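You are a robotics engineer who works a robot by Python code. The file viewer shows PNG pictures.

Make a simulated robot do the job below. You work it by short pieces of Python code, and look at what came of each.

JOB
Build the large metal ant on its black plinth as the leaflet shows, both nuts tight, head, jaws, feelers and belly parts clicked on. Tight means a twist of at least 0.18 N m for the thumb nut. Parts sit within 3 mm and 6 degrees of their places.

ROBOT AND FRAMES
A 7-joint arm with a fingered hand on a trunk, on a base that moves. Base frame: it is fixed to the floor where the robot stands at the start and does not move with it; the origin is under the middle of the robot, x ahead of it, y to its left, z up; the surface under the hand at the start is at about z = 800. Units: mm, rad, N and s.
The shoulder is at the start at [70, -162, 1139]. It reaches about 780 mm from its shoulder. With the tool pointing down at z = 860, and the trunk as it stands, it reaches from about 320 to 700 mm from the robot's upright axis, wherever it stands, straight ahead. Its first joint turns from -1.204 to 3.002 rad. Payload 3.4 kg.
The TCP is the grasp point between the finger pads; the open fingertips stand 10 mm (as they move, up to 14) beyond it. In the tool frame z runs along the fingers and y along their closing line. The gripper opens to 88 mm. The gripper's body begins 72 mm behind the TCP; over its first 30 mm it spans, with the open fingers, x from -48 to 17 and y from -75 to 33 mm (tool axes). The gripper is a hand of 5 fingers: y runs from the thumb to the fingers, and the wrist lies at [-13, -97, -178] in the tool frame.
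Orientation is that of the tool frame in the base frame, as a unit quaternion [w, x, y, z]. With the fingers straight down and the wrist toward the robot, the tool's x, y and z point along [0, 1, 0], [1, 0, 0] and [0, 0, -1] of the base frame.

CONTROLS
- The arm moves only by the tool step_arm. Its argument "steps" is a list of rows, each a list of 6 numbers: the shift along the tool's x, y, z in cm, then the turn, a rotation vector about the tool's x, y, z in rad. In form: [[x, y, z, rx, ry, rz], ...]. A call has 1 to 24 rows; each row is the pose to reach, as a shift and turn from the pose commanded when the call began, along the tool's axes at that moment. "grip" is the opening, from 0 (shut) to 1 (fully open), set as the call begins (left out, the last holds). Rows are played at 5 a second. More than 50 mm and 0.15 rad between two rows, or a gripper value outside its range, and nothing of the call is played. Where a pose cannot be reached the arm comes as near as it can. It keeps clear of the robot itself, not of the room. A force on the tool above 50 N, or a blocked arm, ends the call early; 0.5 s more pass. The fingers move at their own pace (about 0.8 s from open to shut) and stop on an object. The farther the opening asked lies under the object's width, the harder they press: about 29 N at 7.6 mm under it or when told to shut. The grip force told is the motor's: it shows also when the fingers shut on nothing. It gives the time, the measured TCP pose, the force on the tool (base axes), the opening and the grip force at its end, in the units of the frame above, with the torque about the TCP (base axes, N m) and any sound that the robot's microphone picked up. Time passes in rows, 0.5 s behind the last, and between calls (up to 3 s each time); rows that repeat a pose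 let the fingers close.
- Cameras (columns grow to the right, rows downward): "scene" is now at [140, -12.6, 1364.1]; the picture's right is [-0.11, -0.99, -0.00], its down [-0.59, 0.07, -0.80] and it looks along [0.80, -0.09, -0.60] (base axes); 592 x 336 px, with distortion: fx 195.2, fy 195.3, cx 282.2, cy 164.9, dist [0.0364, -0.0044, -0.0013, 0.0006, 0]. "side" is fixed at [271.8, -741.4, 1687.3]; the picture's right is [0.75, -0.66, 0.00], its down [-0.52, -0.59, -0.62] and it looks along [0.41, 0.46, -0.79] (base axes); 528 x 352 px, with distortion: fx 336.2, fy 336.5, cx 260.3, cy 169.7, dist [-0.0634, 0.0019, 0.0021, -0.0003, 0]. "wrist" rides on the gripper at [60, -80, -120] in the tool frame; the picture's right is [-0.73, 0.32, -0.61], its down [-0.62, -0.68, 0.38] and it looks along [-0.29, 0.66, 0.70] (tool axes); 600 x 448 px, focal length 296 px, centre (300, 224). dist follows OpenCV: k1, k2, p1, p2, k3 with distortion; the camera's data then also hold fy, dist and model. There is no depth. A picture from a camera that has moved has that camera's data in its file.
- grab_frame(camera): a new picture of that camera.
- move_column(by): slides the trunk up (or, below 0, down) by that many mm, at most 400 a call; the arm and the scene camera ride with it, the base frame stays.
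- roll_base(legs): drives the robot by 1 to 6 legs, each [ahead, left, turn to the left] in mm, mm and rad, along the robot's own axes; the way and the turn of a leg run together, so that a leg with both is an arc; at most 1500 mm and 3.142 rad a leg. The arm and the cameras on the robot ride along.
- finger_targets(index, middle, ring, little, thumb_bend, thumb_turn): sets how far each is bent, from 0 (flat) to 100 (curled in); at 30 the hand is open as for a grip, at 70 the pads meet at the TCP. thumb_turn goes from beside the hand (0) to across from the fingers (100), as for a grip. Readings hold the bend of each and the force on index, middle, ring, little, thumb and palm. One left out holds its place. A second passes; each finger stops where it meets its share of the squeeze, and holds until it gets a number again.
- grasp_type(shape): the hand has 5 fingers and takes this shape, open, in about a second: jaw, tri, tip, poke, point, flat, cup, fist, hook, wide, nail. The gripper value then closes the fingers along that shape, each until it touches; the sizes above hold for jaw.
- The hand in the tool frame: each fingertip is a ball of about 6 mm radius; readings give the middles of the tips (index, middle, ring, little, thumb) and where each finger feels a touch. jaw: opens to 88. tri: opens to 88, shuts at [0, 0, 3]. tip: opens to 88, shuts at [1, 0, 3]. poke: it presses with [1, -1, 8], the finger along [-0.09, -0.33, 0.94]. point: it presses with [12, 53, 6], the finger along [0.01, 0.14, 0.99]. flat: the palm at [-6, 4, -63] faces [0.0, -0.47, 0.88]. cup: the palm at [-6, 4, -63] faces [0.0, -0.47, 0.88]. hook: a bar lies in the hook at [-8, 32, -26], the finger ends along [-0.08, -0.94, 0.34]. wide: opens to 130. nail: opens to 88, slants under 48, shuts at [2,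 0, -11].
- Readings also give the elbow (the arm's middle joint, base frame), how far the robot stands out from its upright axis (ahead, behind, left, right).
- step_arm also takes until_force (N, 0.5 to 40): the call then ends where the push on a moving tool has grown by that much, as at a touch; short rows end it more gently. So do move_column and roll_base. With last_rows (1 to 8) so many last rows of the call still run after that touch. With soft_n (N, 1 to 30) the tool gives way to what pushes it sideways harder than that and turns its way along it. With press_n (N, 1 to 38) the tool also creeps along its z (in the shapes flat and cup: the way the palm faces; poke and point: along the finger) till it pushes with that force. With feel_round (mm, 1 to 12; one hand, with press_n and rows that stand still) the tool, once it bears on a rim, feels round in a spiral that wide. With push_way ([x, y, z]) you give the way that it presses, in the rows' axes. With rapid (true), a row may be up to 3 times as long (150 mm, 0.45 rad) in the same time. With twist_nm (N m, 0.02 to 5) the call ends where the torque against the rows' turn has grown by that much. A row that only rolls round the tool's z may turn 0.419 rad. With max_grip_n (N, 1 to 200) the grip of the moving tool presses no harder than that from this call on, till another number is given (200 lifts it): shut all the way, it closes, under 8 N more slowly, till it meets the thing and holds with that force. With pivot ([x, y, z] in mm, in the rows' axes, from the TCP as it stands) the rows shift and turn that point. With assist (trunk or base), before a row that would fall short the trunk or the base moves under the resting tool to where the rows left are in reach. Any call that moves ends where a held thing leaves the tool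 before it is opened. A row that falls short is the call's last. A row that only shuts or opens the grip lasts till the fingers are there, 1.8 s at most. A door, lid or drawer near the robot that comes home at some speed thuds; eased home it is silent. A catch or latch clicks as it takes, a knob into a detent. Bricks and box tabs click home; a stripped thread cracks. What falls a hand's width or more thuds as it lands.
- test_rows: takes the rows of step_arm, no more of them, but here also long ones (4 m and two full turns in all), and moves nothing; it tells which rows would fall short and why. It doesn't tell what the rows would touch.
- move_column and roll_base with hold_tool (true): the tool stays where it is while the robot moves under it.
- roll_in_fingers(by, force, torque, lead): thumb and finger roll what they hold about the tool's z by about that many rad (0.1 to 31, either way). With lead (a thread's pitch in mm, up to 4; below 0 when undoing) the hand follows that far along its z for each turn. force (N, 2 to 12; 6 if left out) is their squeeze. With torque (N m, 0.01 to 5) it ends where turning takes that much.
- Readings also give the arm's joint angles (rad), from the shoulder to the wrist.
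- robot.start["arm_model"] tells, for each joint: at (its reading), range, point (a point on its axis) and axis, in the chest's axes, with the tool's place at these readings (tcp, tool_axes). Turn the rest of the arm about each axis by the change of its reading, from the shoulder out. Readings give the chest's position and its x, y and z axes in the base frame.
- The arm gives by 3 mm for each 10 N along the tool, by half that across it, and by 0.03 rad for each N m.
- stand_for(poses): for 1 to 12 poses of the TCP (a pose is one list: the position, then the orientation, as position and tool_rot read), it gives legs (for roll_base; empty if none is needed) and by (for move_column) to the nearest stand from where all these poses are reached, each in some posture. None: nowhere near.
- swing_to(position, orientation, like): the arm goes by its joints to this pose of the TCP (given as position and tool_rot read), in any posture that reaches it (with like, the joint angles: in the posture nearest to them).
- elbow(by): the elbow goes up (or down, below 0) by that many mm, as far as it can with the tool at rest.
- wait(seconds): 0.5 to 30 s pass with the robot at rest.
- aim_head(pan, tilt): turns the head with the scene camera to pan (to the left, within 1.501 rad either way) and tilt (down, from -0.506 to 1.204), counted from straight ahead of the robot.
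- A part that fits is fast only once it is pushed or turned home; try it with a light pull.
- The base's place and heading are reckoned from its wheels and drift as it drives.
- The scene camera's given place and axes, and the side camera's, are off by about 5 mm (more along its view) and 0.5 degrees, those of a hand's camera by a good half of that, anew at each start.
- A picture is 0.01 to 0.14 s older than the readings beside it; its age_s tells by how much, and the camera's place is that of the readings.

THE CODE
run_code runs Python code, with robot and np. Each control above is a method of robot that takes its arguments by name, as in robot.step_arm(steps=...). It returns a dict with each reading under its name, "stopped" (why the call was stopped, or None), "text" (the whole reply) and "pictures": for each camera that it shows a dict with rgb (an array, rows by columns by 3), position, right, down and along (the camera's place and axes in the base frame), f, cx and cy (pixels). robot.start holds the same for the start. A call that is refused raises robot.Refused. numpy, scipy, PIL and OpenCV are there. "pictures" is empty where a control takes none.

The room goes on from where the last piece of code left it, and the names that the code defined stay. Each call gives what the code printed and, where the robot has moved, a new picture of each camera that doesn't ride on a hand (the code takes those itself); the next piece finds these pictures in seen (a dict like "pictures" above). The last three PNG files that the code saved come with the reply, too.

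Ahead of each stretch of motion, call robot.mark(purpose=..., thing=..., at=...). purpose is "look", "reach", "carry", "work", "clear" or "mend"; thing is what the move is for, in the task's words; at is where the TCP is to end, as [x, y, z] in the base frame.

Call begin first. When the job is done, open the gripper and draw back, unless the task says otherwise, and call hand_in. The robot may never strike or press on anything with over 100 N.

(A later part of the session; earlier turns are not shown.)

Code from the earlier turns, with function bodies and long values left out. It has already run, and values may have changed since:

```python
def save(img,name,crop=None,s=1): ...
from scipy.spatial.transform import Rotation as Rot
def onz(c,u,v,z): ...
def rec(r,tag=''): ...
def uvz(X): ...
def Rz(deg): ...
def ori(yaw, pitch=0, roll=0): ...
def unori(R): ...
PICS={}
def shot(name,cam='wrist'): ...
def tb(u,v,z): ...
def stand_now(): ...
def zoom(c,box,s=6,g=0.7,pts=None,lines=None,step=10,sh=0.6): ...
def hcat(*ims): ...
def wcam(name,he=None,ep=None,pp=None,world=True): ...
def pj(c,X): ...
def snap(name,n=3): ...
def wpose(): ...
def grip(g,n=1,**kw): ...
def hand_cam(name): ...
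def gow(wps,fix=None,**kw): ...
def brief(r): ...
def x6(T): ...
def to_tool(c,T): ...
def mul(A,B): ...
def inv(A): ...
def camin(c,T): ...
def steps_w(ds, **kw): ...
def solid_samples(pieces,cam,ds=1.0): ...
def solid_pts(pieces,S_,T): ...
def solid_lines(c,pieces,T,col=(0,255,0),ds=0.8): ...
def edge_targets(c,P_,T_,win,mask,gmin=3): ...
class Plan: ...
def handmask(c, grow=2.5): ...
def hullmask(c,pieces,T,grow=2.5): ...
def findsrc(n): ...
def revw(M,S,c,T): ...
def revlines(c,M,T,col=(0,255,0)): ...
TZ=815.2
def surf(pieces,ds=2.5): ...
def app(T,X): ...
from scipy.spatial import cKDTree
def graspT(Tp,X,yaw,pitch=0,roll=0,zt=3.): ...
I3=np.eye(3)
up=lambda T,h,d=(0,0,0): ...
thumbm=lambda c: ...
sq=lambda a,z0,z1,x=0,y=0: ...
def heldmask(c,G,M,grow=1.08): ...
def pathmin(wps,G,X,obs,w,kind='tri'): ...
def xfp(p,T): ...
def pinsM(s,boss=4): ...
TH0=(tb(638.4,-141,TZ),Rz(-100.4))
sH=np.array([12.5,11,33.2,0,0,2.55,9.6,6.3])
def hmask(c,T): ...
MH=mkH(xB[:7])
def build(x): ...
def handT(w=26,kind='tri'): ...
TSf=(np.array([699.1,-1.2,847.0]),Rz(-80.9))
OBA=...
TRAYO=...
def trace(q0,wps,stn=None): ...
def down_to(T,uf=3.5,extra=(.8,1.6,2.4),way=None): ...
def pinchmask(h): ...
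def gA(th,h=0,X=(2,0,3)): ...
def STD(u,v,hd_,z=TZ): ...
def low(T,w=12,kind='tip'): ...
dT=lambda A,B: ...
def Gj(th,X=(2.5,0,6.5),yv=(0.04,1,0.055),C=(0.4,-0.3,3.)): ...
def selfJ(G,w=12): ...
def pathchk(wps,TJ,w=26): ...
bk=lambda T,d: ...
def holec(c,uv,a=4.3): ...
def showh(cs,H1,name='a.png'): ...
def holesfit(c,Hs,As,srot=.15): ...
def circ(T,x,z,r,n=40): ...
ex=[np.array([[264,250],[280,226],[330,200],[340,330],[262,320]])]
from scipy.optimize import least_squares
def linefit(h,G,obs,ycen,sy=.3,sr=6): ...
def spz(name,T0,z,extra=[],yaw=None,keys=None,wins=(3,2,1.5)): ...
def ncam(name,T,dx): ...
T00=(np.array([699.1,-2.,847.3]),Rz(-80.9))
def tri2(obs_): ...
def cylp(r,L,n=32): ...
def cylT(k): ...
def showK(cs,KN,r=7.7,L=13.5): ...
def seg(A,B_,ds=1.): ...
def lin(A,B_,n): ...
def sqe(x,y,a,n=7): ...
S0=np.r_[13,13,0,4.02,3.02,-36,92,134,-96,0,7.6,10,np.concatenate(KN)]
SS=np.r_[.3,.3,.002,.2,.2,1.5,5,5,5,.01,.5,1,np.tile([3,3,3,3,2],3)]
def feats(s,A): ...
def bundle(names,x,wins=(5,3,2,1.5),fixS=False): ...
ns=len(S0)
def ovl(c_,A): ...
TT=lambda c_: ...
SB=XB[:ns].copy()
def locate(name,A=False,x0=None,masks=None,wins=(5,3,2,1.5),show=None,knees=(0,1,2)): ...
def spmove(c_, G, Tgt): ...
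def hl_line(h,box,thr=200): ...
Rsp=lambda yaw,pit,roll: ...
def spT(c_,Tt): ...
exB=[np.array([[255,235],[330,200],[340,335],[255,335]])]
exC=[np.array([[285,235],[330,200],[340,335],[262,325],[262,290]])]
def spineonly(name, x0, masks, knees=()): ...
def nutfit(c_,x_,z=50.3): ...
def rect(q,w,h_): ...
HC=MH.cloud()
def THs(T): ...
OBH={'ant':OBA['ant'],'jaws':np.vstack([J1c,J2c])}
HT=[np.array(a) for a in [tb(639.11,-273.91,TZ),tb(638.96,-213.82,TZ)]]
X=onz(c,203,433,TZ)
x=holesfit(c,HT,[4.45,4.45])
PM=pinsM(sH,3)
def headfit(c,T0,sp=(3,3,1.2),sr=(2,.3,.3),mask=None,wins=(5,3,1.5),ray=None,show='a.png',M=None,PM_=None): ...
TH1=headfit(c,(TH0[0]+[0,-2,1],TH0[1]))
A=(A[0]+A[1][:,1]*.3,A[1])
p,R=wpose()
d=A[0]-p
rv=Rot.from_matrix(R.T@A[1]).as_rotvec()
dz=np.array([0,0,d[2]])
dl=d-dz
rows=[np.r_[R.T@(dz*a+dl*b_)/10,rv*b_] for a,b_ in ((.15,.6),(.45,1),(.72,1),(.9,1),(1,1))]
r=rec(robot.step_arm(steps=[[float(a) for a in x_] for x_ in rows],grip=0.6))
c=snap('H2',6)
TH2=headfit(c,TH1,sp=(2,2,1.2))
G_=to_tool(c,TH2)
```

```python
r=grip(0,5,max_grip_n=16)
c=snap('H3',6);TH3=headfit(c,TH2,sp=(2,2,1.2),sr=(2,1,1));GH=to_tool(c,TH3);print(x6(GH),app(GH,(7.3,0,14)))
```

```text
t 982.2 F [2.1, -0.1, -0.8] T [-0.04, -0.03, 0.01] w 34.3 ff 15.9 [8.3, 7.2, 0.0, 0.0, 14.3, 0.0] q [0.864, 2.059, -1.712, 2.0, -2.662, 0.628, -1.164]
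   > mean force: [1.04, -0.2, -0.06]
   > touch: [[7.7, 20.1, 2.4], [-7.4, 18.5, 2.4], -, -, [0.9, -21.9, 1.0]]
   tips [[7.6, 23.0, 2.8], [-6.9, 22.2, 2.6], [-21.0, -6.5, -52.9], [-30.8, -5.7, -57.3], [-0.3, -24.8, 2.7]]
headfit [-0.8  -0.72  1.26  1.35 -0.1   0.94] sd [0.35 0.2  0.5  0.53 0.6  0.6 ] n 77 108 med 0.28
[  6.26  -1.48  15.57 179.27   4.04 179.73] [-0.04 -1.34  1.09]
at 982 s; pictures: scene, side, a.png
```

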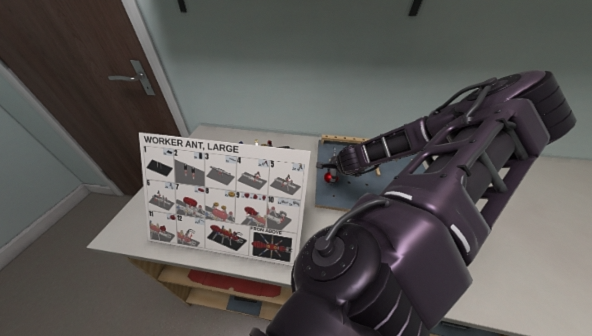

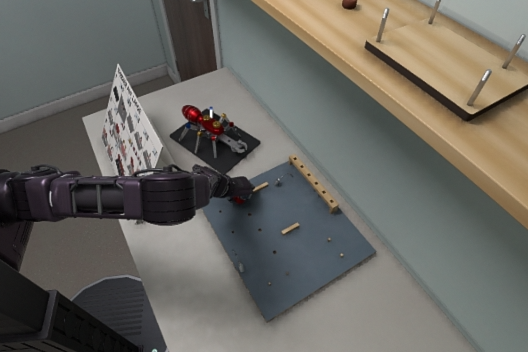

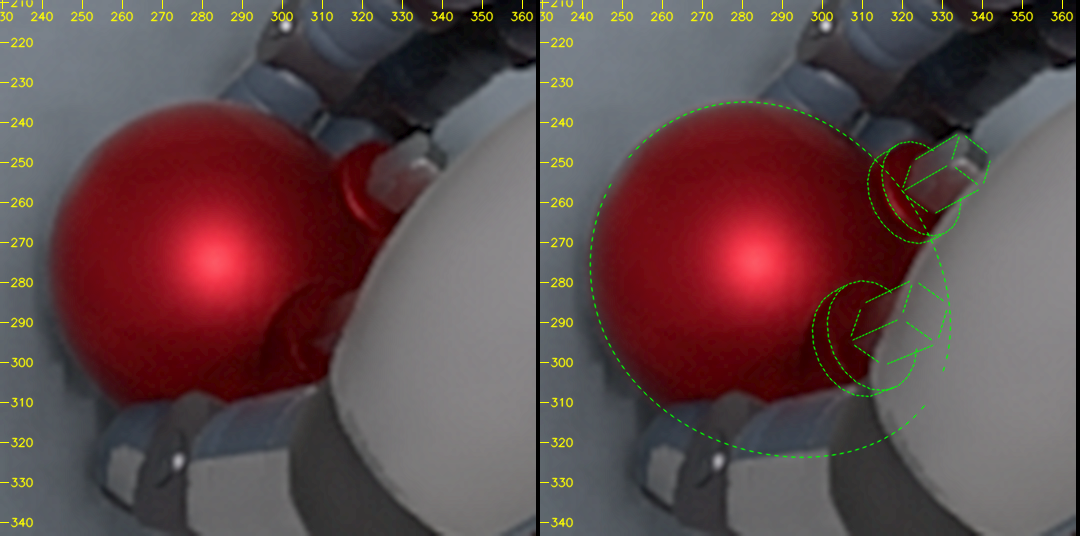

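```python
E0=mul(THs(TSf),inv(GH));robot.mark(purpose='carry',thing='head',at=[float(a) for a in E0[0]])
r=steps_w([(0,0,z) for z in (2,6,12,22,36,48,54)]);print(r['fingertips'])
c=snap('H4',8);h=hand_cam('H4');GH2=headfit(h,GH,sp=(2,2,2),sr=(2,2,2),ray=.3);print(x6(GH2),app(GH2,(7.3,0,14)));save(c['rgb'],'b.png')
```

```text
t 984.1 F [0.9, -0.7, -1.6] T [-0.02, -0.03, -0.01] w 34.0 ff 15.9 [8.0, 7.0, 0.0, 0.0, 14.8, 0.1] q [0.757, 2.187, -1.522, 2.061, -2.438, 0.607, -1.328]
   > touch: [[8.0, 19.5, 2.0], [-7.3, 19.4, 1.5], -, -, [2.0, -22.1, 1.4]]
   moved [-0.38 -0.91 53.7 ] world [ 600.02 -266.86  884.6 ] [-10.45   1.05   4.02] clear 69
[[7.6, 23.0, 2.8], [-6.9, 22.2, 2.6], [-21.3, -3.7, -54.9], [-30.5, -4.4, -59.3], [1.2, -26.4, 1.7]]
headfit [ 0.19 -0.08  0.04 -0.8   0.1   0.99] sd [0.13 0.18 0.23 0.52 0.56 0.67] n 78 118 med 0.18
[   6.47   -1.22   15.6  -179.93    3.94 -179.23] [ 0.15 -1.42  1.13]
at 984 s; pictures: scene, side, a.png, b.png
```

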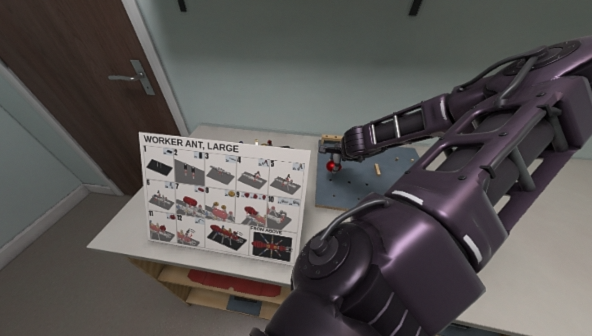

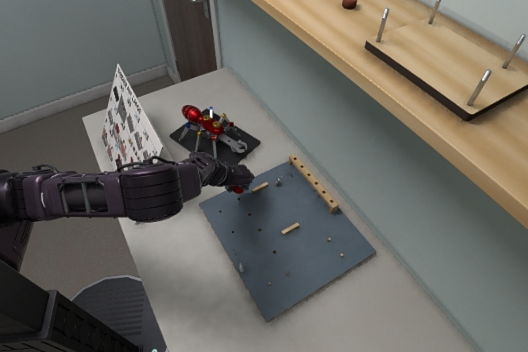

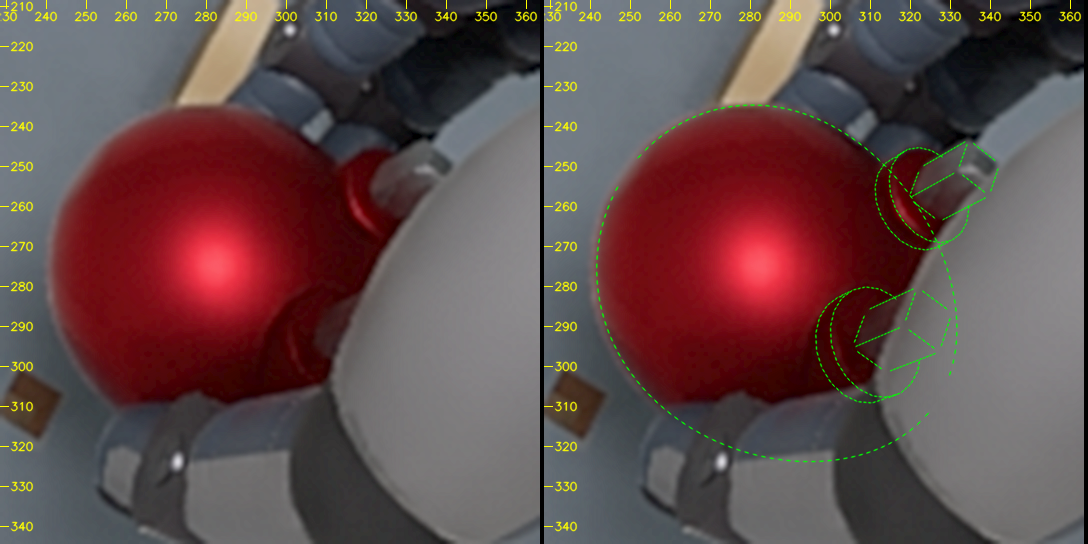

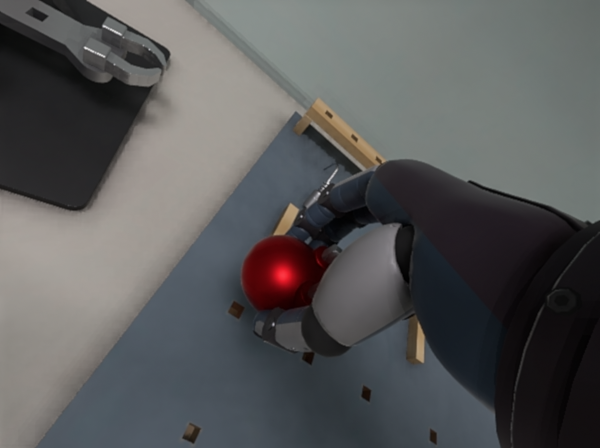

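```python
for n_,uvs in (('H4',[(235,310),(308,358),(366,394),(433,437),(191,433)]),('H1',[(203,433),(381,392),(450,436)]),('H2',[(232,438),(362,349),(425,390)])):
    c=wcam(n_)
    for uv in uvs: print(n_,uv,uvz(onz(c,uv[0],uv[1],TZ)).round(1))
save(hcat(zoom(wcam('H4'),(170,280,460,448),2.2),zoom(wcam('H2'),(200,280,490,448),2.2)),'a.png')
```

```text
H4 (235, 310) [ 637.8 -150.2  815.2]
H4 (308, 358) [ 637.4 -216.2  815.2]
H4 (366, 394) [ 638.4 -275.9  815.2]
H4 (433, 437) [ 638.8 -356.1  815.2]
H4 (191, 433) [ 568.4 -160.8  815.2]
H1 (203, 433) [ 569.6 -160.3  815.2]
H1 (381, 392) [ 640.2 -276.5  815.2]
H1 (450, 436) [ 641.2 -358.4  815.2]
H2 (232, 438) [ 568.8 -158.3  815.2]
H2 (362, 349) [ 636.6 -216.   815.2]
H2 (425, 390) [ 638.2 -273.6  815.2]
at 984 s; pictures: a.png
```

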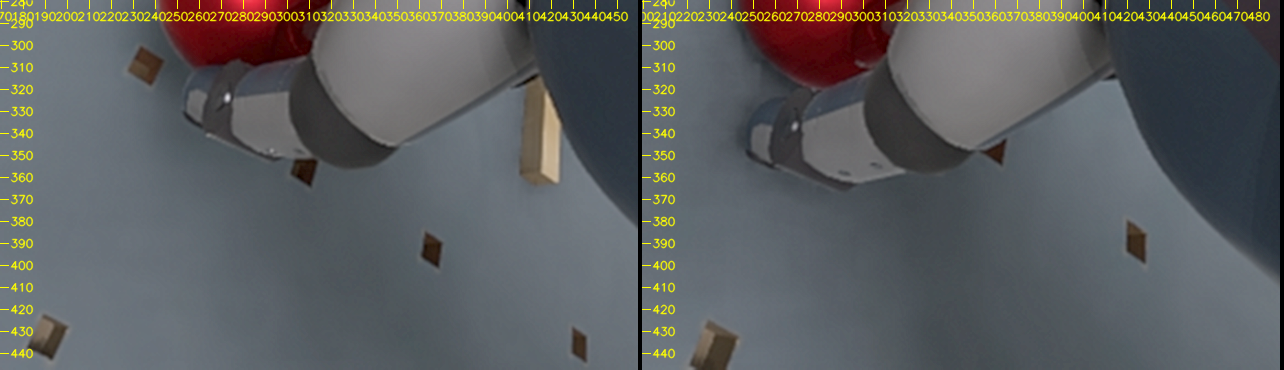

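```python
TI=(np.zeros(3),I3);Rtr=Rz(-10.4)
HP0=np.array([tb(u,v,TZ)[:2] for u,v in ((638.8,-148.5),(639,-213.8),(639.1,-273.9),(639.3,-354),(569,-159),(568.8,-239))]);HA0=np.array([4.45,4.45,4.45,4.45,3.53,3.53])
VIS={'J31':[1,2,5],'H1':[2,3,4],'H2':[2,4],'H4':[0,2,3,4]};HV=['J31','H1','H2'];nm=list(VIS)
def hpts(xy,a):
    P_,T_=sqe(0,0,a,8);return P_@Rtr.T+[xy[0],xy[1],TZ],T_@Rtr.T
def edge_tray(s):
    A_=tb(640+0,s[0],TZ);dd=Rz(-10.7+s[1])[:,0];return lin(A_-dd*70,A_+dd*150,50)
x=np.r_[HP0.ravel(),4.45,3.53,-98,0.3,TH0[0]+[0.5,0,0],-100.5,np.zeros(6*len(nm))];x00=x.copy();k0=20
sig=np.r_[np.full(12,2.),.2,.2,3,1,2,2,.7,1,np.tile([1.5,1.5,1.5,.1,.1,.1],len(nm))]
x[k0+6:k0+9]=[-.8,2,-.6];x[k0+18:k0+21]=[.8,2,0]
def hT(x): return (x[16:19],Rz(x[19]))
for win in (5,3,2,1.5):
    data=[]
    for i,n_ in enumerate(nm):
        c_=ncam(n_,TI,x[k0+6*i:k0+6*i+6]);m=handmask(c_);D_=[edge_targets(c_,*hpts(x[2*j:2*j+2],x[12 if j<4 else 13]),win,m,2) for j in VIS[n_]];Et=edge_targets(c_,*edge_tray(x[14:16]),win,m+hullmask(c_,PM,hT(x),30) if n_=='J31' else m,3);Hd=None
        if n_ in HV:
            T=hT(x);S1=MH.samples(camin(c_,T),.8);S2=solid_samples(PM,camin(c_,T),.5);Hd=(S1,edge_targets(c_,*revw(MH,S1,c_,T),win,thumbm(c_)+hmask(c_,T),2),S2,edge_targets(c_,*solid_pts(PM,S2,T),win,thumbm(c_),3))
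        data.append((D_,Et,Hd))
    er=lambda c_,P_,e:(((pj(c_,P_)-e[1])*e[2]).sum(1))[e[0]]
    def raw(y):
        o=[]
        for i,(n_,(D_,Et,Hd)) in enumerate(zip(nm,data)):
            c_=ncam(n_,TI,y[k0+6*i:k0+6*i+6]);q=[np.concatenate([er(c_,hpts(y[2*j:2*j+2],y[12 if j<4 else 13])[0],e) for j,e in zip(VIS[n_],D_)]),er(c_,edge_tray(y[14:16])[0],Et)*(0 if n_=='J31' else 1)]
            if Hd: q+=[er(c_,revw(MH,Hd[0],c_,hT(y))[0],Hd[1])*.6,er(c_,solid_pts(PM,Hd[2],hT(y))[0],Hd[3])*.5]
            o.append(q)
        return o
    def res(y): r_=np.concatenate([np.concatenate(q) for q in raw(y)])/.3;return np.r_[np.sign(r_)*np.sqrt(np.log1p(r_**2/1.5)*1.5)*.4,(y-x00)/sig]
    sol=least_squares(res,x,x_scale='jac',max_nfev=8);x=sol.x
cov=np.linalg.pinv(sol.jac.T@sol.jac)
for j in range(6): print(uvz(np.r_[x[2*j:2*j+2],TZ]).round(2))
print(x[12:20].round(2));
for i,(n_,q) in enumerate(zip(nm,raw(x))): print(n_,x[k0+6*i:k0+6*i+6].round(2),[(len(a),round(float(np.median(np.abs(a))),2)) for a in q if len(a)])
print('peg in head frame',app(inv(hT(x)),np.r_[x[:2],TZ]).round(2),'sd',np.sqrt(cov[1,1]+cov[17,17]-2*cov[1,17]).round(2),np.sqrt(cov[0,0]+cov[16,16]-2*cov[0,16]).round(2))
cH2=ncam('H2',TI,x[k0+12:k0+18]);print('in tool at H2',x6(mul(inv(TT(cH2)),hT(x))).round(2));XH=x.copy()
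```

```text
[ 638.81 -149.05  815.2 ]
[ 639.   -214.34  815.2 ]
[ 639.23 -274.37  815.2 ]
[ 639.4  -354.83  815.2 ]
[ 568.89 -159.15  815.2 ]
[ 568.91 -239.51  815.2 ]
[   4.46    3.59  -99.14    0.15  601.54 -257.78  815.58 -100.71]
J31 [ 0.03 -0.45 -0.01 -0.04  0.01  0.02] [(96, 0.11), (16, 0.0), (63, 0.19), (261, 0.18)]
H1 [-0.36  1.06 -0.5   0.01 -0.02  0.02] [(89, 0.1), (50, 0.15), (107, 0.12), (243, 0.11)]
H2 [ 0.07  0.19  1.43 -0.01  0.02  0.04] [(52, 0.14), (50, 0.18), (88, 0.18), (135, 0.14)]
H4 [ 0.54  1.58  0.38 -0.01 -0.   -0.08] [(125, 0.1), (50, 0.16)]
peg in head frame [ 7.44 -0.13 -0.38] sd 0.21 0.25
in tool at H2 [   5.98   -0.2    16.61 -179.86    4.01  178.98]
at 984 s; pictures: none, as the robot has not moved
```

```python
PEGX=7.4
S0_,SS_=S0.copy(),SS.copy();S0=SB.copy();SS=np.r_[.02,.02,.0005,.02,.02,.15,2,2,2,.02,.02,.02,np.tile([1,1,.3,2,1],3)]
exs={'J44':ex,'J46':exB,'J48':exB,'J50':exC};ex_=ex;ex=[np.array([[262,235],[330,200],[340,335],[255,335]])]
nm2=['J44','J46','J48','J50']
x0=np.r_[SB,np.concatenate([locate(n_,masks=exs[n_])['dx'] for n_ in nm2])]
XB2=bundle(nm2,x0,wins=(3,2,1.5));ex=ex_;SBold=SB.copy();SB=XB2[:ns].copy();print((SB-SBold).round(2))
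E0=mul(THs(TSf),inv(GH2));E=up(E0,17);p,R=wpose()
wps=[(tb(665,-90,905),ori(-4,1,4)),up(E0,45),E];print(pathmin(wps,GH2,HC,{**OBH,'tray':np.vstack([v for k,v in TRAYO.items() if k!='head'])},43));Plan().go(wps,'carry').go([E0])
```

```text
locate J44 [ 0.12 -1.32  0.94  0.06 -0.19 -0.45] sd [0.07 0.1  0.12] n [130, 60, 58, 54] med 0.16
locate J46 [ 0.01 -1.32  0.42  0.09 -0.09 -0.44] sd [0.06 0.11 0.13] n [125, 64, 53, 56] med 0.28
locate J48 [-0.19 -0.46  1.28  0.14 -0.11 -0.43] sd [0.06 0.12 0.13] n [124, 64, 54, 56] med 0.30
locate J50 [-0.21 -0.98  0.75  0.06 -0.02 -0.38] sd [0.12 0.16 0.21] n [130, 55, 56, 58] med 0.23
S [ 13.12  13.21   0.     4.02   3.07 -37.92  95.7  139.79 -96.85  -0.01   8.19   9.47]
[[ 49.7 -43.1  30.  -47.9   0.1]
 [ 49.9  43.   29.7  48.1   1.1]
 [ -0.2  57.3  29.6  91.1  -0.3]]
J44 [ 0.5  -0.98  1.   -0.08 -0.04  0.01] sd [0.14 0.24 0.3 ] [(129, 0.2), (63, 0.42), (58, 0.23), (53, 0.14)]
J46 [ 0.34 -0.78  0.25  0.02  0.04 -0.01] sd [0.09 0.22 0.32] [(127, 0.07), (64, 0.21), (52, 0.19), (55, 0.15)]
J48 [ 0.1   0.02  1.19  0.03  0.01 -0.04] sd [0.09 0.22 0.29] [(125, 0.08), (63, 0.19), (54, 0.19), (55, 0.11)]
J50 [ 0.1  -0.77  0.98  0.03  0.05 -0.05] sd [0.13 0.25 0.4 ] [(127, 0.11), (57, 0.36), (56, 0.22), (58, 0.15)]
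[ 0.    0.    0.   -0.01  0.    0.02 -0.18  0.45  0.07  0.   -0.01  0.    0.49  0.41 -0.12  0.5   0.4   0.    0.19  0.    0.25  0.52 -0.59 -0.14
 -0.08  1.1  -0.07]
{'ant': (np.float64(10.1), np.float64(7.4)), 'jaws': (np.float64(26.7), np.float64(17.8)), 'tray': (np.float64(49.8), np.float64(53.3))}
carry    ok clr  45 mg 0.38 |q6| 0.61 [ 0.52  1.55 -0.74  1.51 -2.07  0.89 -2.13] psi 81 clr 45 [714.  57. 879.] [ 9. -1.  4.]
go       ok clr  43 mg 0.53 |q6| 0.85 [ 0.5   1.53 -0.76  1.49 -2.09  0.85 -2.11] psi 79 clr 43 [714.  57. 862.] [ 9. -1.  4.]
at 984 s; pictures: none, as the robot has not moved
```

```python
E0=mul(THs(T00),inv(GH2));wps=[(tb(668,-85,905),ori(-4,1,4)),up(E0,50)]
r=gow(wps,fix=0,v=35)
c=snap('H5',8);h=hand_cam('H5');GH3=headfit(h,GH2,sp=(2,2,2),sr=(2,2,2),ray=.1,show=None);print(x6(GH3))
mH=lambda h,G:heldmask(h,G,MH)+hmask(h,G)
c_=locate('H5',masks=mH(h,GH3))
def ovs(c_,name='a.png',extra=[],A=False):
    s=SB;P_,T_=feats(s,A);L=[(np.array([i,j]),(0,255,0)) for i,j in zip(pj(c_,P_-T_*.3),pj(c_,P_+T_*.3))]+list(extra)
    for j in range(3): L+=solid_lines(c_,cylp(s[10],s[11]),cylT(s[12+5*j:17+5*j]),ds=.9)
    save(zoom(c_,(0,0,400,448),2.5,lines=L,step=50),name)
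ovs(c_);HH=(np.array([76-PEGX,0,0.]),I3)
def hrel(c_,G): E_=mul(inv(HH),mul(TT(c_),G));print('head in place frame',x6(E_).round(2),'peg tip',(app(E_,(PEGX,0,-10))-[PEGX,0,0]).round(2));return E_
E_=hrel(c_,GH3)
```

```text
t 985.4 F [-0.6, 0.8, 0.1] T [-0.01, -0.01, 0.02] w 10.1 ff 15.7 [0.1, 0.0, 0.1, 0.1, 0.1, 0.0] q [0.63, 2.11, -1.312, 1.984, -2.283, 0.613, -1.468]
   > heard: thud
   > stopped in row 5: the held thing left the tool; the commanded pose is now the measured one
   world [ 628.64 -223.53  899.3 ] [-5.64  0.98  3.88] err [ -87.59 -144.41  -13.1 ] psi 49 clear 56
headfit [-0.55 -0.36 -0.03  0.26  0.13  0.34] sd [0.17 0.18 0.15 1.72 1.38 1.71] n 39 14 med 0.44
[   5.95   -1.53   15.55  179.8     3.82 -178.9 ]
locate H5 [-0.04  1.94 -1.26 -0.04 -0.06 -0.06] sd [0.22 0.39 0.36] n [123, 25, 21, 0] med 0.16
head in place frame [ 131.88 -102.12   35.59  -14.61   -0.02    2.07] peg tip [ 131.74 -103.64   25.6 ]
at 986 s; pictures: scene, side, a.png
```

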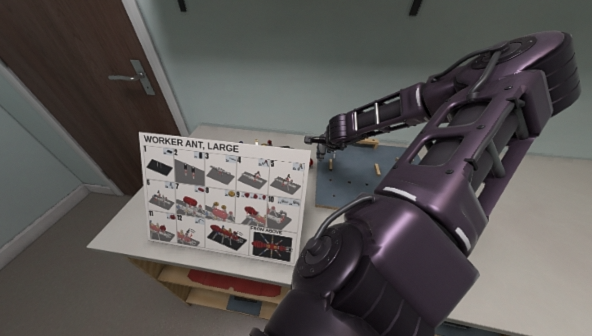

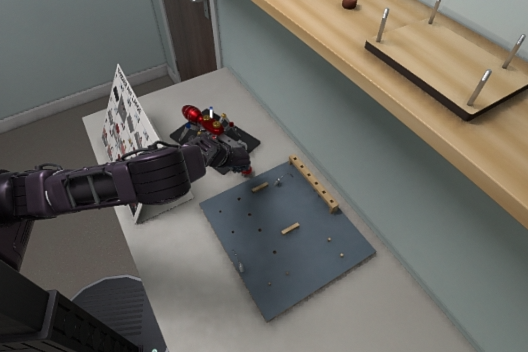

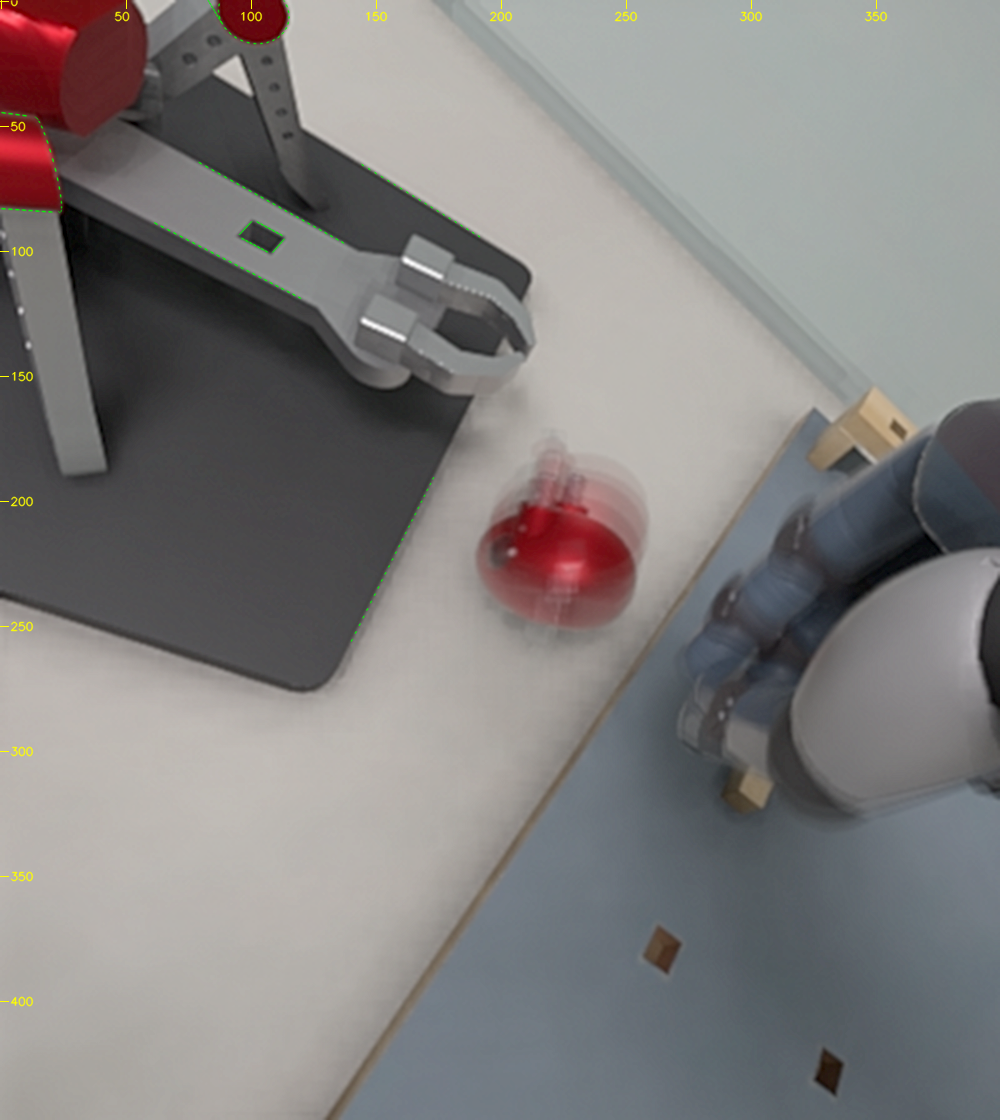

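```python
r=rec(robot.wait(seconds=1.5));brief(r)
a1=shot('H6a','wrist')['rgb'].copy();c=snap('H6',6);print(np.abs(a1.astype(int)-c['rgb']).max())
save(c['rgb'],'a.png',s=2)
```

```text
t 987.5 F [-0.3, -0.4, -0.1] T [0.03, -0.01, 0.0] w 0.0 ff 15.8 [0.0, 0.0, 0.1, 0.0, 0.0, 0.0] q [0.628, 2.11, -1.312, 1.984, -2.283, 0.613, -1.468]
   > mean force: [0.0, -0.16, 0.18]
78
at 988 s; pictures: scene, side, a.png
```

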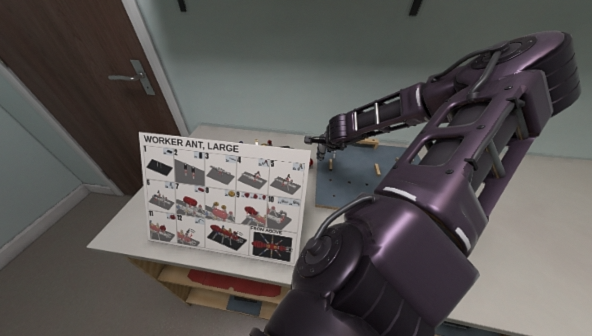

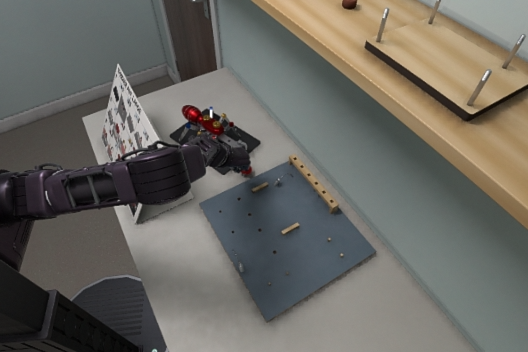

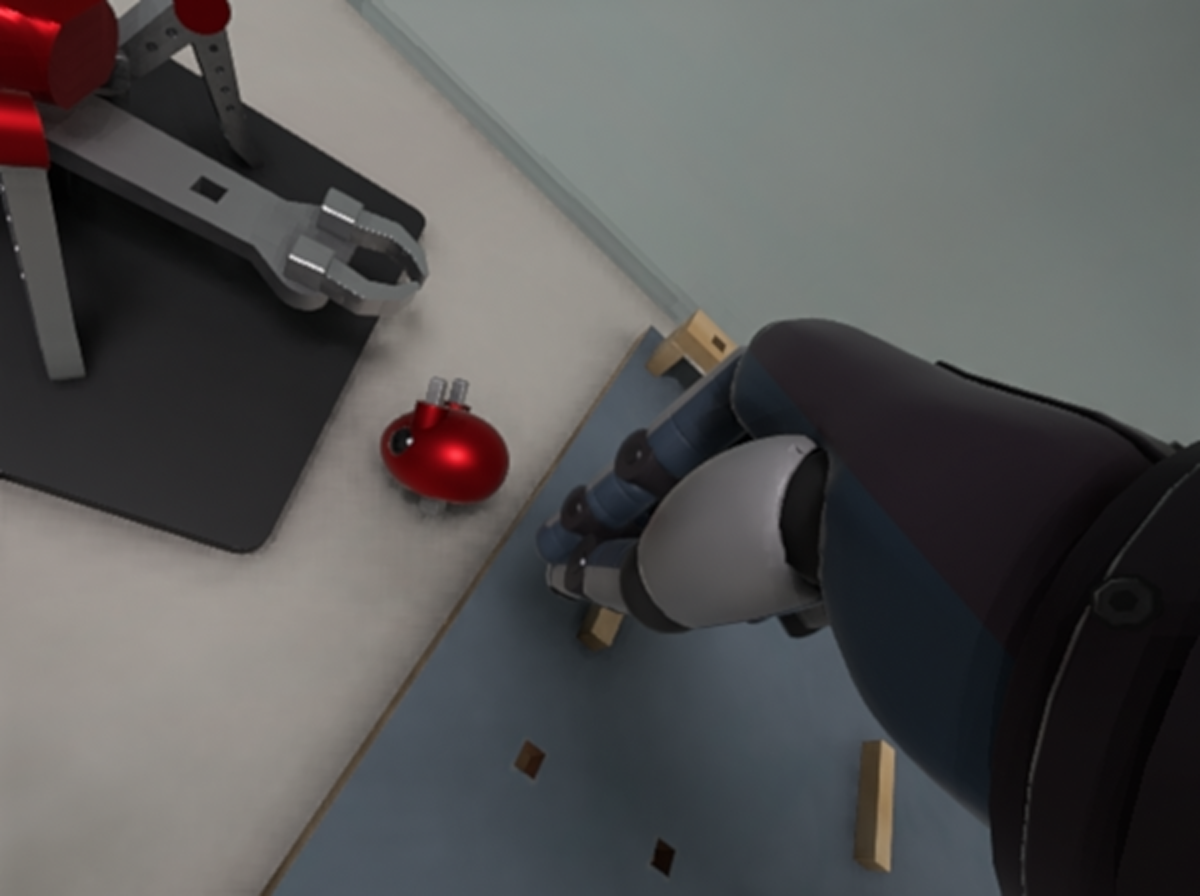

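```python
a1=shot('H6a','wrist')['rgb'].copy();c=snap('H7',10);print(np.abs(a1.astype(int)-c['rgb'])[180:270,180:270].max(),np.abs(PICS['H6']['rgb'].astype(int)-c['rgb'])[180:270,180:270].max())
c_=locate('H7',masks=[],knees=(0,1));
save(zoom(c,(175,175,270,270),11),'a.png');print(uvz(onz(c,223,229,801+21)))
findsrc('Rev');print(MH.__dict__)
```

```text
11 26
locate H7 [ 0.91  1.    1.53  0.03 -0.08 -0.  ] sd [0.22 0.38 0.35] n [123, 25, 21] med 0.11
[705.86 -59.6  822.  ]
# lib39.py
class Rev:
    # body of revolution about x: r^2 = poly(x); section scaled by kz in z; axis height zc+sl*x; cut at z=0
    def __init__(s,x0,x1,co,zc,kz=1.,sl=0.,rings=(),open0=False,zb=0.):
        s.x0,s.x1,s.co,s.zc,s.kz,s.sl,s.rings,s.open0,s.zb=x0,x1,np.array(co,float),zc,kz,sl,rings,open0,zb
    def r(s,x): return np.sqrt(np.maximum(np.polyval(s.co,x),1e-4))
    def dr(s,x): return np.polyval(np.polyder(s.co),x)/2/s.r(x)
    def P(s,x,t,dr=0.): r=s.r(x)+dr;return np.c_[x+0*t,r*np.cos(t),s.zc+s.sl*x+s.kz*r*np.sin(t)]
    def cam(s,C): return np.array([C[0],C[1],(C[2]-s.zc-s.sl*C[0])/s.kz])
    def face(s,x,t,C): C=s.cam(C);return (-s.dr(x)*(C[0]-x)+C[1]*np.cos(t)+C[2]*np.sin(t)-s.r(x))/np.linalg.norm(C)
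    def silt(s,x,sg,C):
        C=s.cam(C);a=(s.r(x)+s.dr(x)*(C[0]-x))/np.hypot(C[1],C[2]);return np.arctan2(C[2],C[1])+sg*np.arccos(np.clip(a,-1,1)),np.abs(a)<.985
    def samples(s,C,ds=1.):
        S=[]
        for e,x in enumerate((s.x0,s.x1)):
            if e==0 and s.open0: continue
            t=np.arange(0,2*np.pi,ds/s.r(x));fv=(C[0]-x)*(1 if e else -1)>0;ok=(s.P(x,t)[:,2]>s.zb+.7)&(fv|(s.face(x,t,C)>.05));S.append(('rim',e,t[ok]))
            if fv and s.zc+s.sl*x-s.kz*s.r(x)<s.zb-.3:
                w=np.sqrt(s.r(x)**2-((s.zc+s.sl*x-s.zb)/s.kz)**2);S.append(('bot',e,np.arange(-w+1,w-1,ds)))
        f=np.linspace(0,1,int((s.x1-s.x0)/ds)+2)[1:-1]
        if s.open0: f=f**1.6
        for sg in (-1,1):
            x=s.x0+(s.x1-s.x0)*f;t,ok=s.silt(x,sg,C);ok&=s.P(x,t)[:,2]>s.zb+.7;S.append(('sil',sg,f[ok]))
        for i,(x,hw) in enumerate(s.rings):
            t=np.arange(0,2*np.pi,ds/s.r(x));ok=(s.P(x,t)[:,2]>s.zb+1)&(s.face(x,t,C)>.25)
            for sg in (-1,1): S.append(('ring',(i,sg),t[ok]))
        return S
    def pts(s,S,C):
        A=[];B=[]
        for k,e,a in S:
            if k=='rim': x=(s.x0,s.x1)[e];p=s.P(x,a);q=s.P(x,a+1e-3)
            elif k=='bot': p=np.c_[(s.x0,s.x1)[e]+0*a,a,s.zb+0*a];q=p+[0,1e-3,0]
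            elif k=='sil': x=s.x0+(s.x1-s.x0)*a;p=s.P(x,s.silt(x,e,C)[0]);q=s.P(x+1e-3,s.silt(x+1e-3,e,C)[0])
            else: x=s.rings[e[0]][0]+e[1]*s.rings[e[0]][1];p=s.P(x,a,.15);q=s.P(x,a+1e-3,.15)
            A.append(p);d=q-p;B.append(d/(np.linalg.norm(d,axis=1)[:,None]+1e-12))
        return np.vstack(A),np.vstack(B)
    def cloud(s,n=14,k=32):
        X=np.vstack([s.P(x,np.arange(k)*2*np.pi/k) for x in np.linspace(s.x0,s.x1,n)]);X[:,2]=np.maximum(X[:,2],s.zb);return X
{'x0': np.float64(-18.142061395674563), 'x1': np.float64(32.904347069559684), 'co': array([ -0.  ,   0.01,  -0.85,   7.82, 458.24]), 'zc': np.float64(13.968007130795279), 'kz': np.float64(0.8363534257753262), 'sl': 0.0, 'rings': (), 'open0': False, 'zb': 0.0}
at 989 s; pictures: a.png
```

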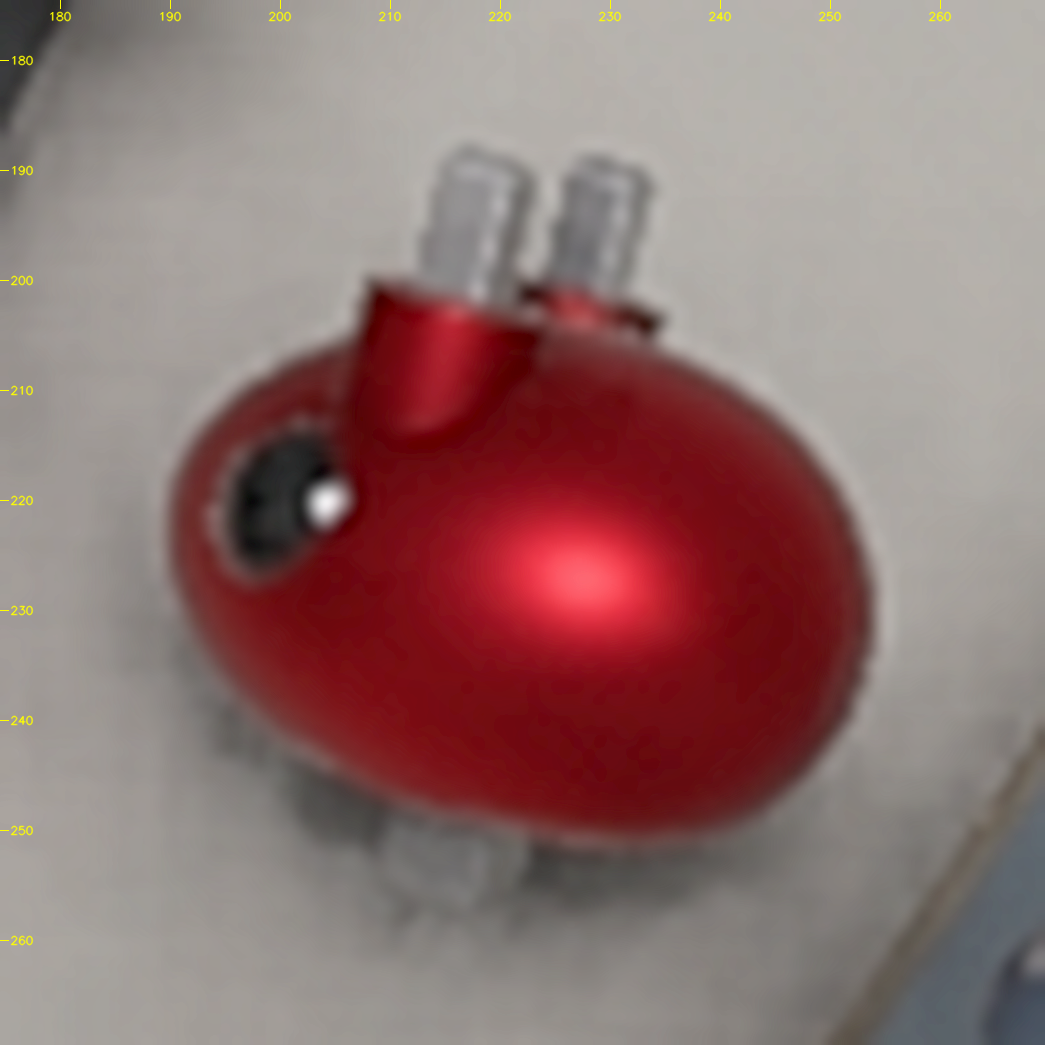

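```python
cw=ncam('H7',T00,c_['dx'])   # spine frame
def toW(T): return mul(T00,T)
Xm=np.array([(12.5,11,42.8),(12.5,-11,42.8),(12.5,11,33.2),(12.5,-11,33.2),(7.4,0,-10),(7.3,0,14)]);uv=np.array([(218.3,189.5),(229.7,190),(216,202.5),(228.3,202.3),(215,254),(222,227)])
C0=app(inv(T00),tb(706,-60,821));best_=None
for yaw in range(0,360,30):
    f=lambda x:np.r_[(pj(cw,app((x[:3],Rot.from_euler('ZYX',x[3:],degrees=True).as_matrix()),Xm-[7.3,0,14]))-uv).ravel(),(x[2]-C0[2])/1.]
    s=least_squares(f,np.r_[C0,yaw,0,45])
    if best_ is None or s.cost<best_.cost: best_=s
x=best_.x;print(best_.cost,x);R_=Rot.from_euler('ZYX',x[3:],degrees=True).as_matrix();THd=(x[:3]-R_@[7.3,0,14],R_)
PM2=PM+[xfp(sq(3.85,-10,-1),(np.array([7.4,0,0]),I3))]
THd=headfit(cw,THd,sp=(2,2,1),sr=(4,4,4),mask=[],wins=(3,2,1.5));THw=toW(THd);print(x6(THw),uvz(app(THw,(7.3,0,14))))
print('x',THw[1][:,0],'y',THw[1][:,1],'z',THw[1][:,2]);print('lowest body',app(THw,MH.cloud(40,64))[:,2].min(),'peg',app(THw,PM2[-1]['V'])[:,2].round(1))
save(zoom(cw,(175,175,270,270),8,lines=revlines(cw,MH,THd)+solid_lines(cw,PM2,THd,ds=.6)),'b.png')
```

```text
1.8784329093719045 [183.16 -41.69 -26.59 165.66  30.08  39.12]
headfit [-0.36 -0.25  1.    1.66 -0.54  1.36] sd [0.21 0.5  0.65 0.54 0.5  0.49] n 82 284 med 0.29
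[ 676.61 -199.91  815.94   85.84   28.61   41.02] [709.78 -58.37 821.71]
x [ 0.06  0.88 -0.48] y [-0.73  0.37  0.58] z [0.68 0.31 0.66]
lowest body 801.2268038264789 peg [805.4 801.7 806.1 809.8 811.4 807.7 812.1 815.8]
at 989 s; pictures: a.png, b.png
```

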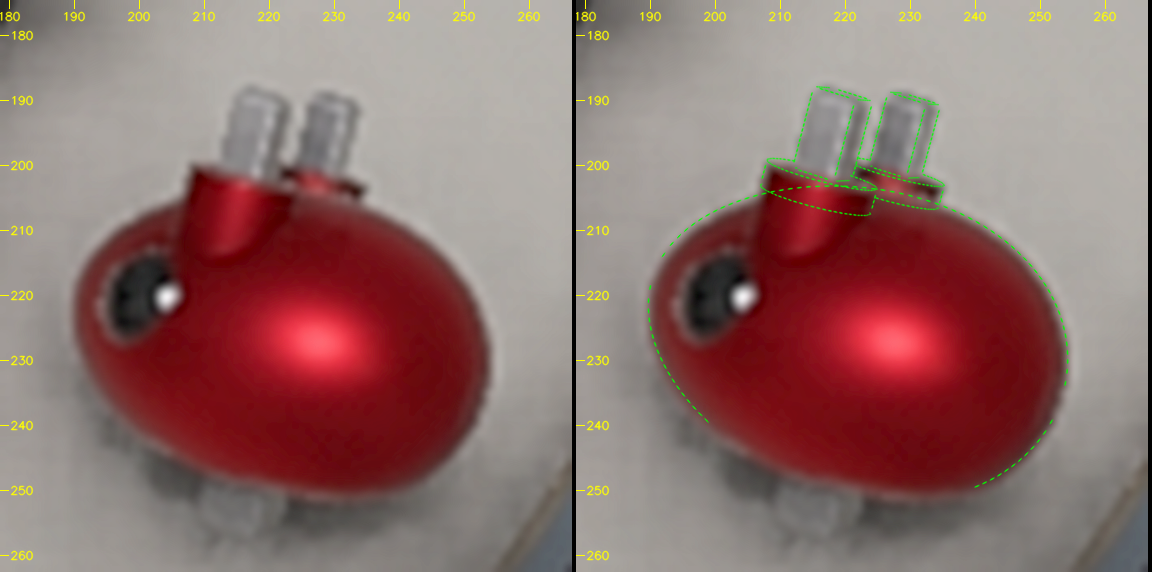

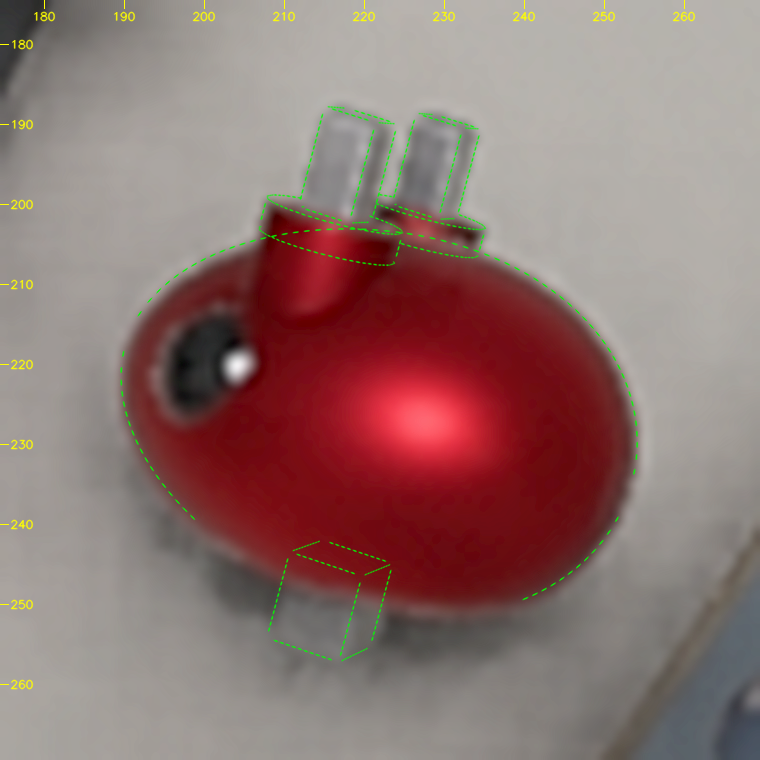

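```python
findsrc('bestreach');findsrc('robust');findsrc('sols');findsrc('swingw');print(stand_now())
PEGM=[xfp(sq(3.85,-10,0),(np.array([7.4,0,0]),I3))]
HX=surf(pinsM(sH,6)+PEGM,1.5)   # things sticking out of the head
gx,gy=np.meshgrid(np.arange(-136,140.1,3),np.arange(-96,96.1,3));PLc=app(T00,np.c_[gx.ravel(),gy.ravel(),np.full(gx.size,-36.3)])
gu,gv=np.meshgrid(np.arange(526,886,3),np.arange(-200,-98,3));TRc=np.array([tb(a,b_,TZ) for a,b_ in zip(gu.ravel(),gv.ravel())])
OBD={'ant':OBA['ant'],'jaws':OBH['jaws'],'plinth':PLc,'tray':TRc,'trayo':np.vstack([v for k,v in TRAYO.items() if k!='head']),'own':app(THw,HX)}
KD={k:cKDTree(v) for k,v in OBD.items()}
def gaps(T,w,kd=KD,kind='tri',floor=801):
    S,lab=handT(w,kind);X=app(T,S[:,:3]);o={}
    for k,t in kd.items():
        d=t.query(X)[0]-S[:,3];i=d.argmin();o[k]=(round(float(d[i]),1),lab[i])
    d=X[:,2]-S[:,3]-floor;o['floor']=(round(float(d.min()),1),lab[d.argmin()]);return o
CH=np.array([7.3,0,14.])
def hg(T,psi,pit,rol,deep=5): return graspT(T,CH,psi,pit,rol,zt=2.7-deep)
for psi in (-125,-140,-155):
  for pit in (0,):
    for rol in (5,15,25,35,49):
        A=hg(THw,psi,pit,rol);g=gaps(A,58);print(psi,pit,rol,unori(A[1]).round(),{k:v for k,v in g.items() if v[0]<15})
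```

```text
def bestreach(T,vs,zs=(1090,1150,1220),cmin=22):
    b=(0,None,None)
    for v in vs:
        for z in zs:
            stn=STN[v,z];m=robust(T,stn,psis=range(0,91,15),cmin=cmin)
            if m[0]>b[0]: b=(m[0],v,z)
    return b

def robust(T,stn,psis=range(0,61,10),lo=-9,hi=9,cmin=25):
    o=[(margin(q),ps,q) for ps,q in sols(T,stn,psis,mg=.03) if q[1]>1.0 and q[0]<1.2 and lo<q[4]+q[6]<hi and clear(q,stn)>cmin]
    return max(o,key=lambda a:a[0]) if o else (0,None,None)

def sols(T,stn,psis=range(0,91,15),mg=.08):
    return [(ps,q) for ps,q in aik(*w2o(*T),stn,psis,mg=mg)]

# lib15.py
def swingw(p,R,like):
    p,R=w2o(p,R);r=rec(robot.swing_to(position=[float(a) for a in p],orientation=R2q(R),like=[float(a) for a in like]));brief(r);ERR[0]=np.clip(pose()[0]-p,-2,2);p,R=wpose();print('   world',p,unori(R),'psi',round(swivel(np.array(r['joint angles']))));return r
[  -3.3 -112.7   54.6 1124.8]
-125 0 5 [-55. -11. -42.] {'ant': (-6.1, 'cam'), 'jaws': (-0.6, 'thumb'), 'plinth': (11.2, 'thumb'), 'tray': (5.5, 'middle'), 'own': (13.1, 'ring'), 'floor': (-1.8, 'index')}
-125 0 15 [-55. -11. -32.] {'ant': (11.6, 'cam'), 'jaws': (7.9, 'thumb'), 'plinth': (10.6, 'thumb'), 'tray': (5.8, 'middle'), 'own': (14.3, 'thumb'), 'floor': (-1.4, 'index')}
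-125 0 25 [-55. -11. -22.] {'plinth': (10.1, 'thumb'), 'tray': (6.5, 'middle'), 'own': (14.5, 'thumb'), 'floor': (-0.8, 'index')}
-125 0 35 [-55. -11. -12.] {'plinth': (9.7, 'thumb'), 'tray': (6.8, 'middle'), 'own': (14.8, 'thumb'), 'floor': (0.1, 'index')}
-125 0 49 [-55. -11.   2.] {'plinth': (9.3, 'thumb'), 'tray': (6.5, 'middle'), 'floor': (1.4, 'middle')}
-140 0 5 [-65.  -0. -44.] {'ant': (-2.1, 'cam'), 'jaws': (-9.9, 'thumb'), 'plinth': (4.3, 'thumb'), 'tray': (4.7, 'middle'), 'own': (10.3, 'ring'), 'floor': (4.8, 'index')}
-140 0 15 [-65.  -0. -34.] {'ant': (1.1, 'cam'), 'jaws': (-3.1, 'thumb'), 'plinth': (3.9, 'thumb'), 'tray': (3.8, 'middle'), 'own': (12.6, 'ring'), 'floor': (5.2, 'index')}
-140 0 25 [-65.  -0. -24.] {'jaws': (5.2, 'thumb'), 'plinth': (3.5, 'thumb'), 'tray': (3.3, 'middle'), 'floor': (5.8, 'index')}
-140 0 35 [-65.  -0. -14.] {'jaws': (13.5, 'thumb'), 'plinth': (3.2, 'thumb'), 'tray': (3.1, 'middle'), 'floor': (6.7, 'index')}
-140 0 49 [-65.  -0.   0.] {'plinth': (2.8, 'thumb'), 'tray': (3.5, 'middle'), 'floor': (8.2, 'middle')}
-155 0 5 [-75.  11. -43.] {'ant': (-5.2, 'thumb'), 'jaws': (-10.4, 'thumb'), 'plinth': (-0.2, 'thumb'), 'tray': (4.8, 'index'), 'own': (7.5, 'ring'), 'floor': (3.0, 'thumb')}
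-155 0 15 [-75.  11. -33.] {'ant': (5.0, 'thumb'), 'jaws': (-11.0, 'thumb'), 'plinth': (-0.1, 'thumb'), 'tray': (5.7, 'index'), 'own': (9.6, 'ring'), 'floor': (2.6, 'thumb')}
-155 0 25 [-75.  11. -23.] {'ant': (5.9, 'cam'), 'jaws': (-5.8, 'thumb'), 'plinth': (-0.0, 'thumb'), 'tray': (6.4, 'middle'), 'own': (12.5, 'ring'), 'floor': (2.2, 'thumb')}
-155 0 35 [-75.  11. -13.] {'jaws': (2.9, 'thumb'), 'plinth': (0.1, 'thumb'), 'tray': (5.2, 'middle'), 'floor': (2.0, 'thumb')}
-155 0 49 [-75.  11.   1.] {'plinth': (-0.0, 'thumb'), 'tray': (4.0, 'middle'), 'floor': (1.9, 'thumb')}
at 989 s; pictures: none, as the robot has not moved
```

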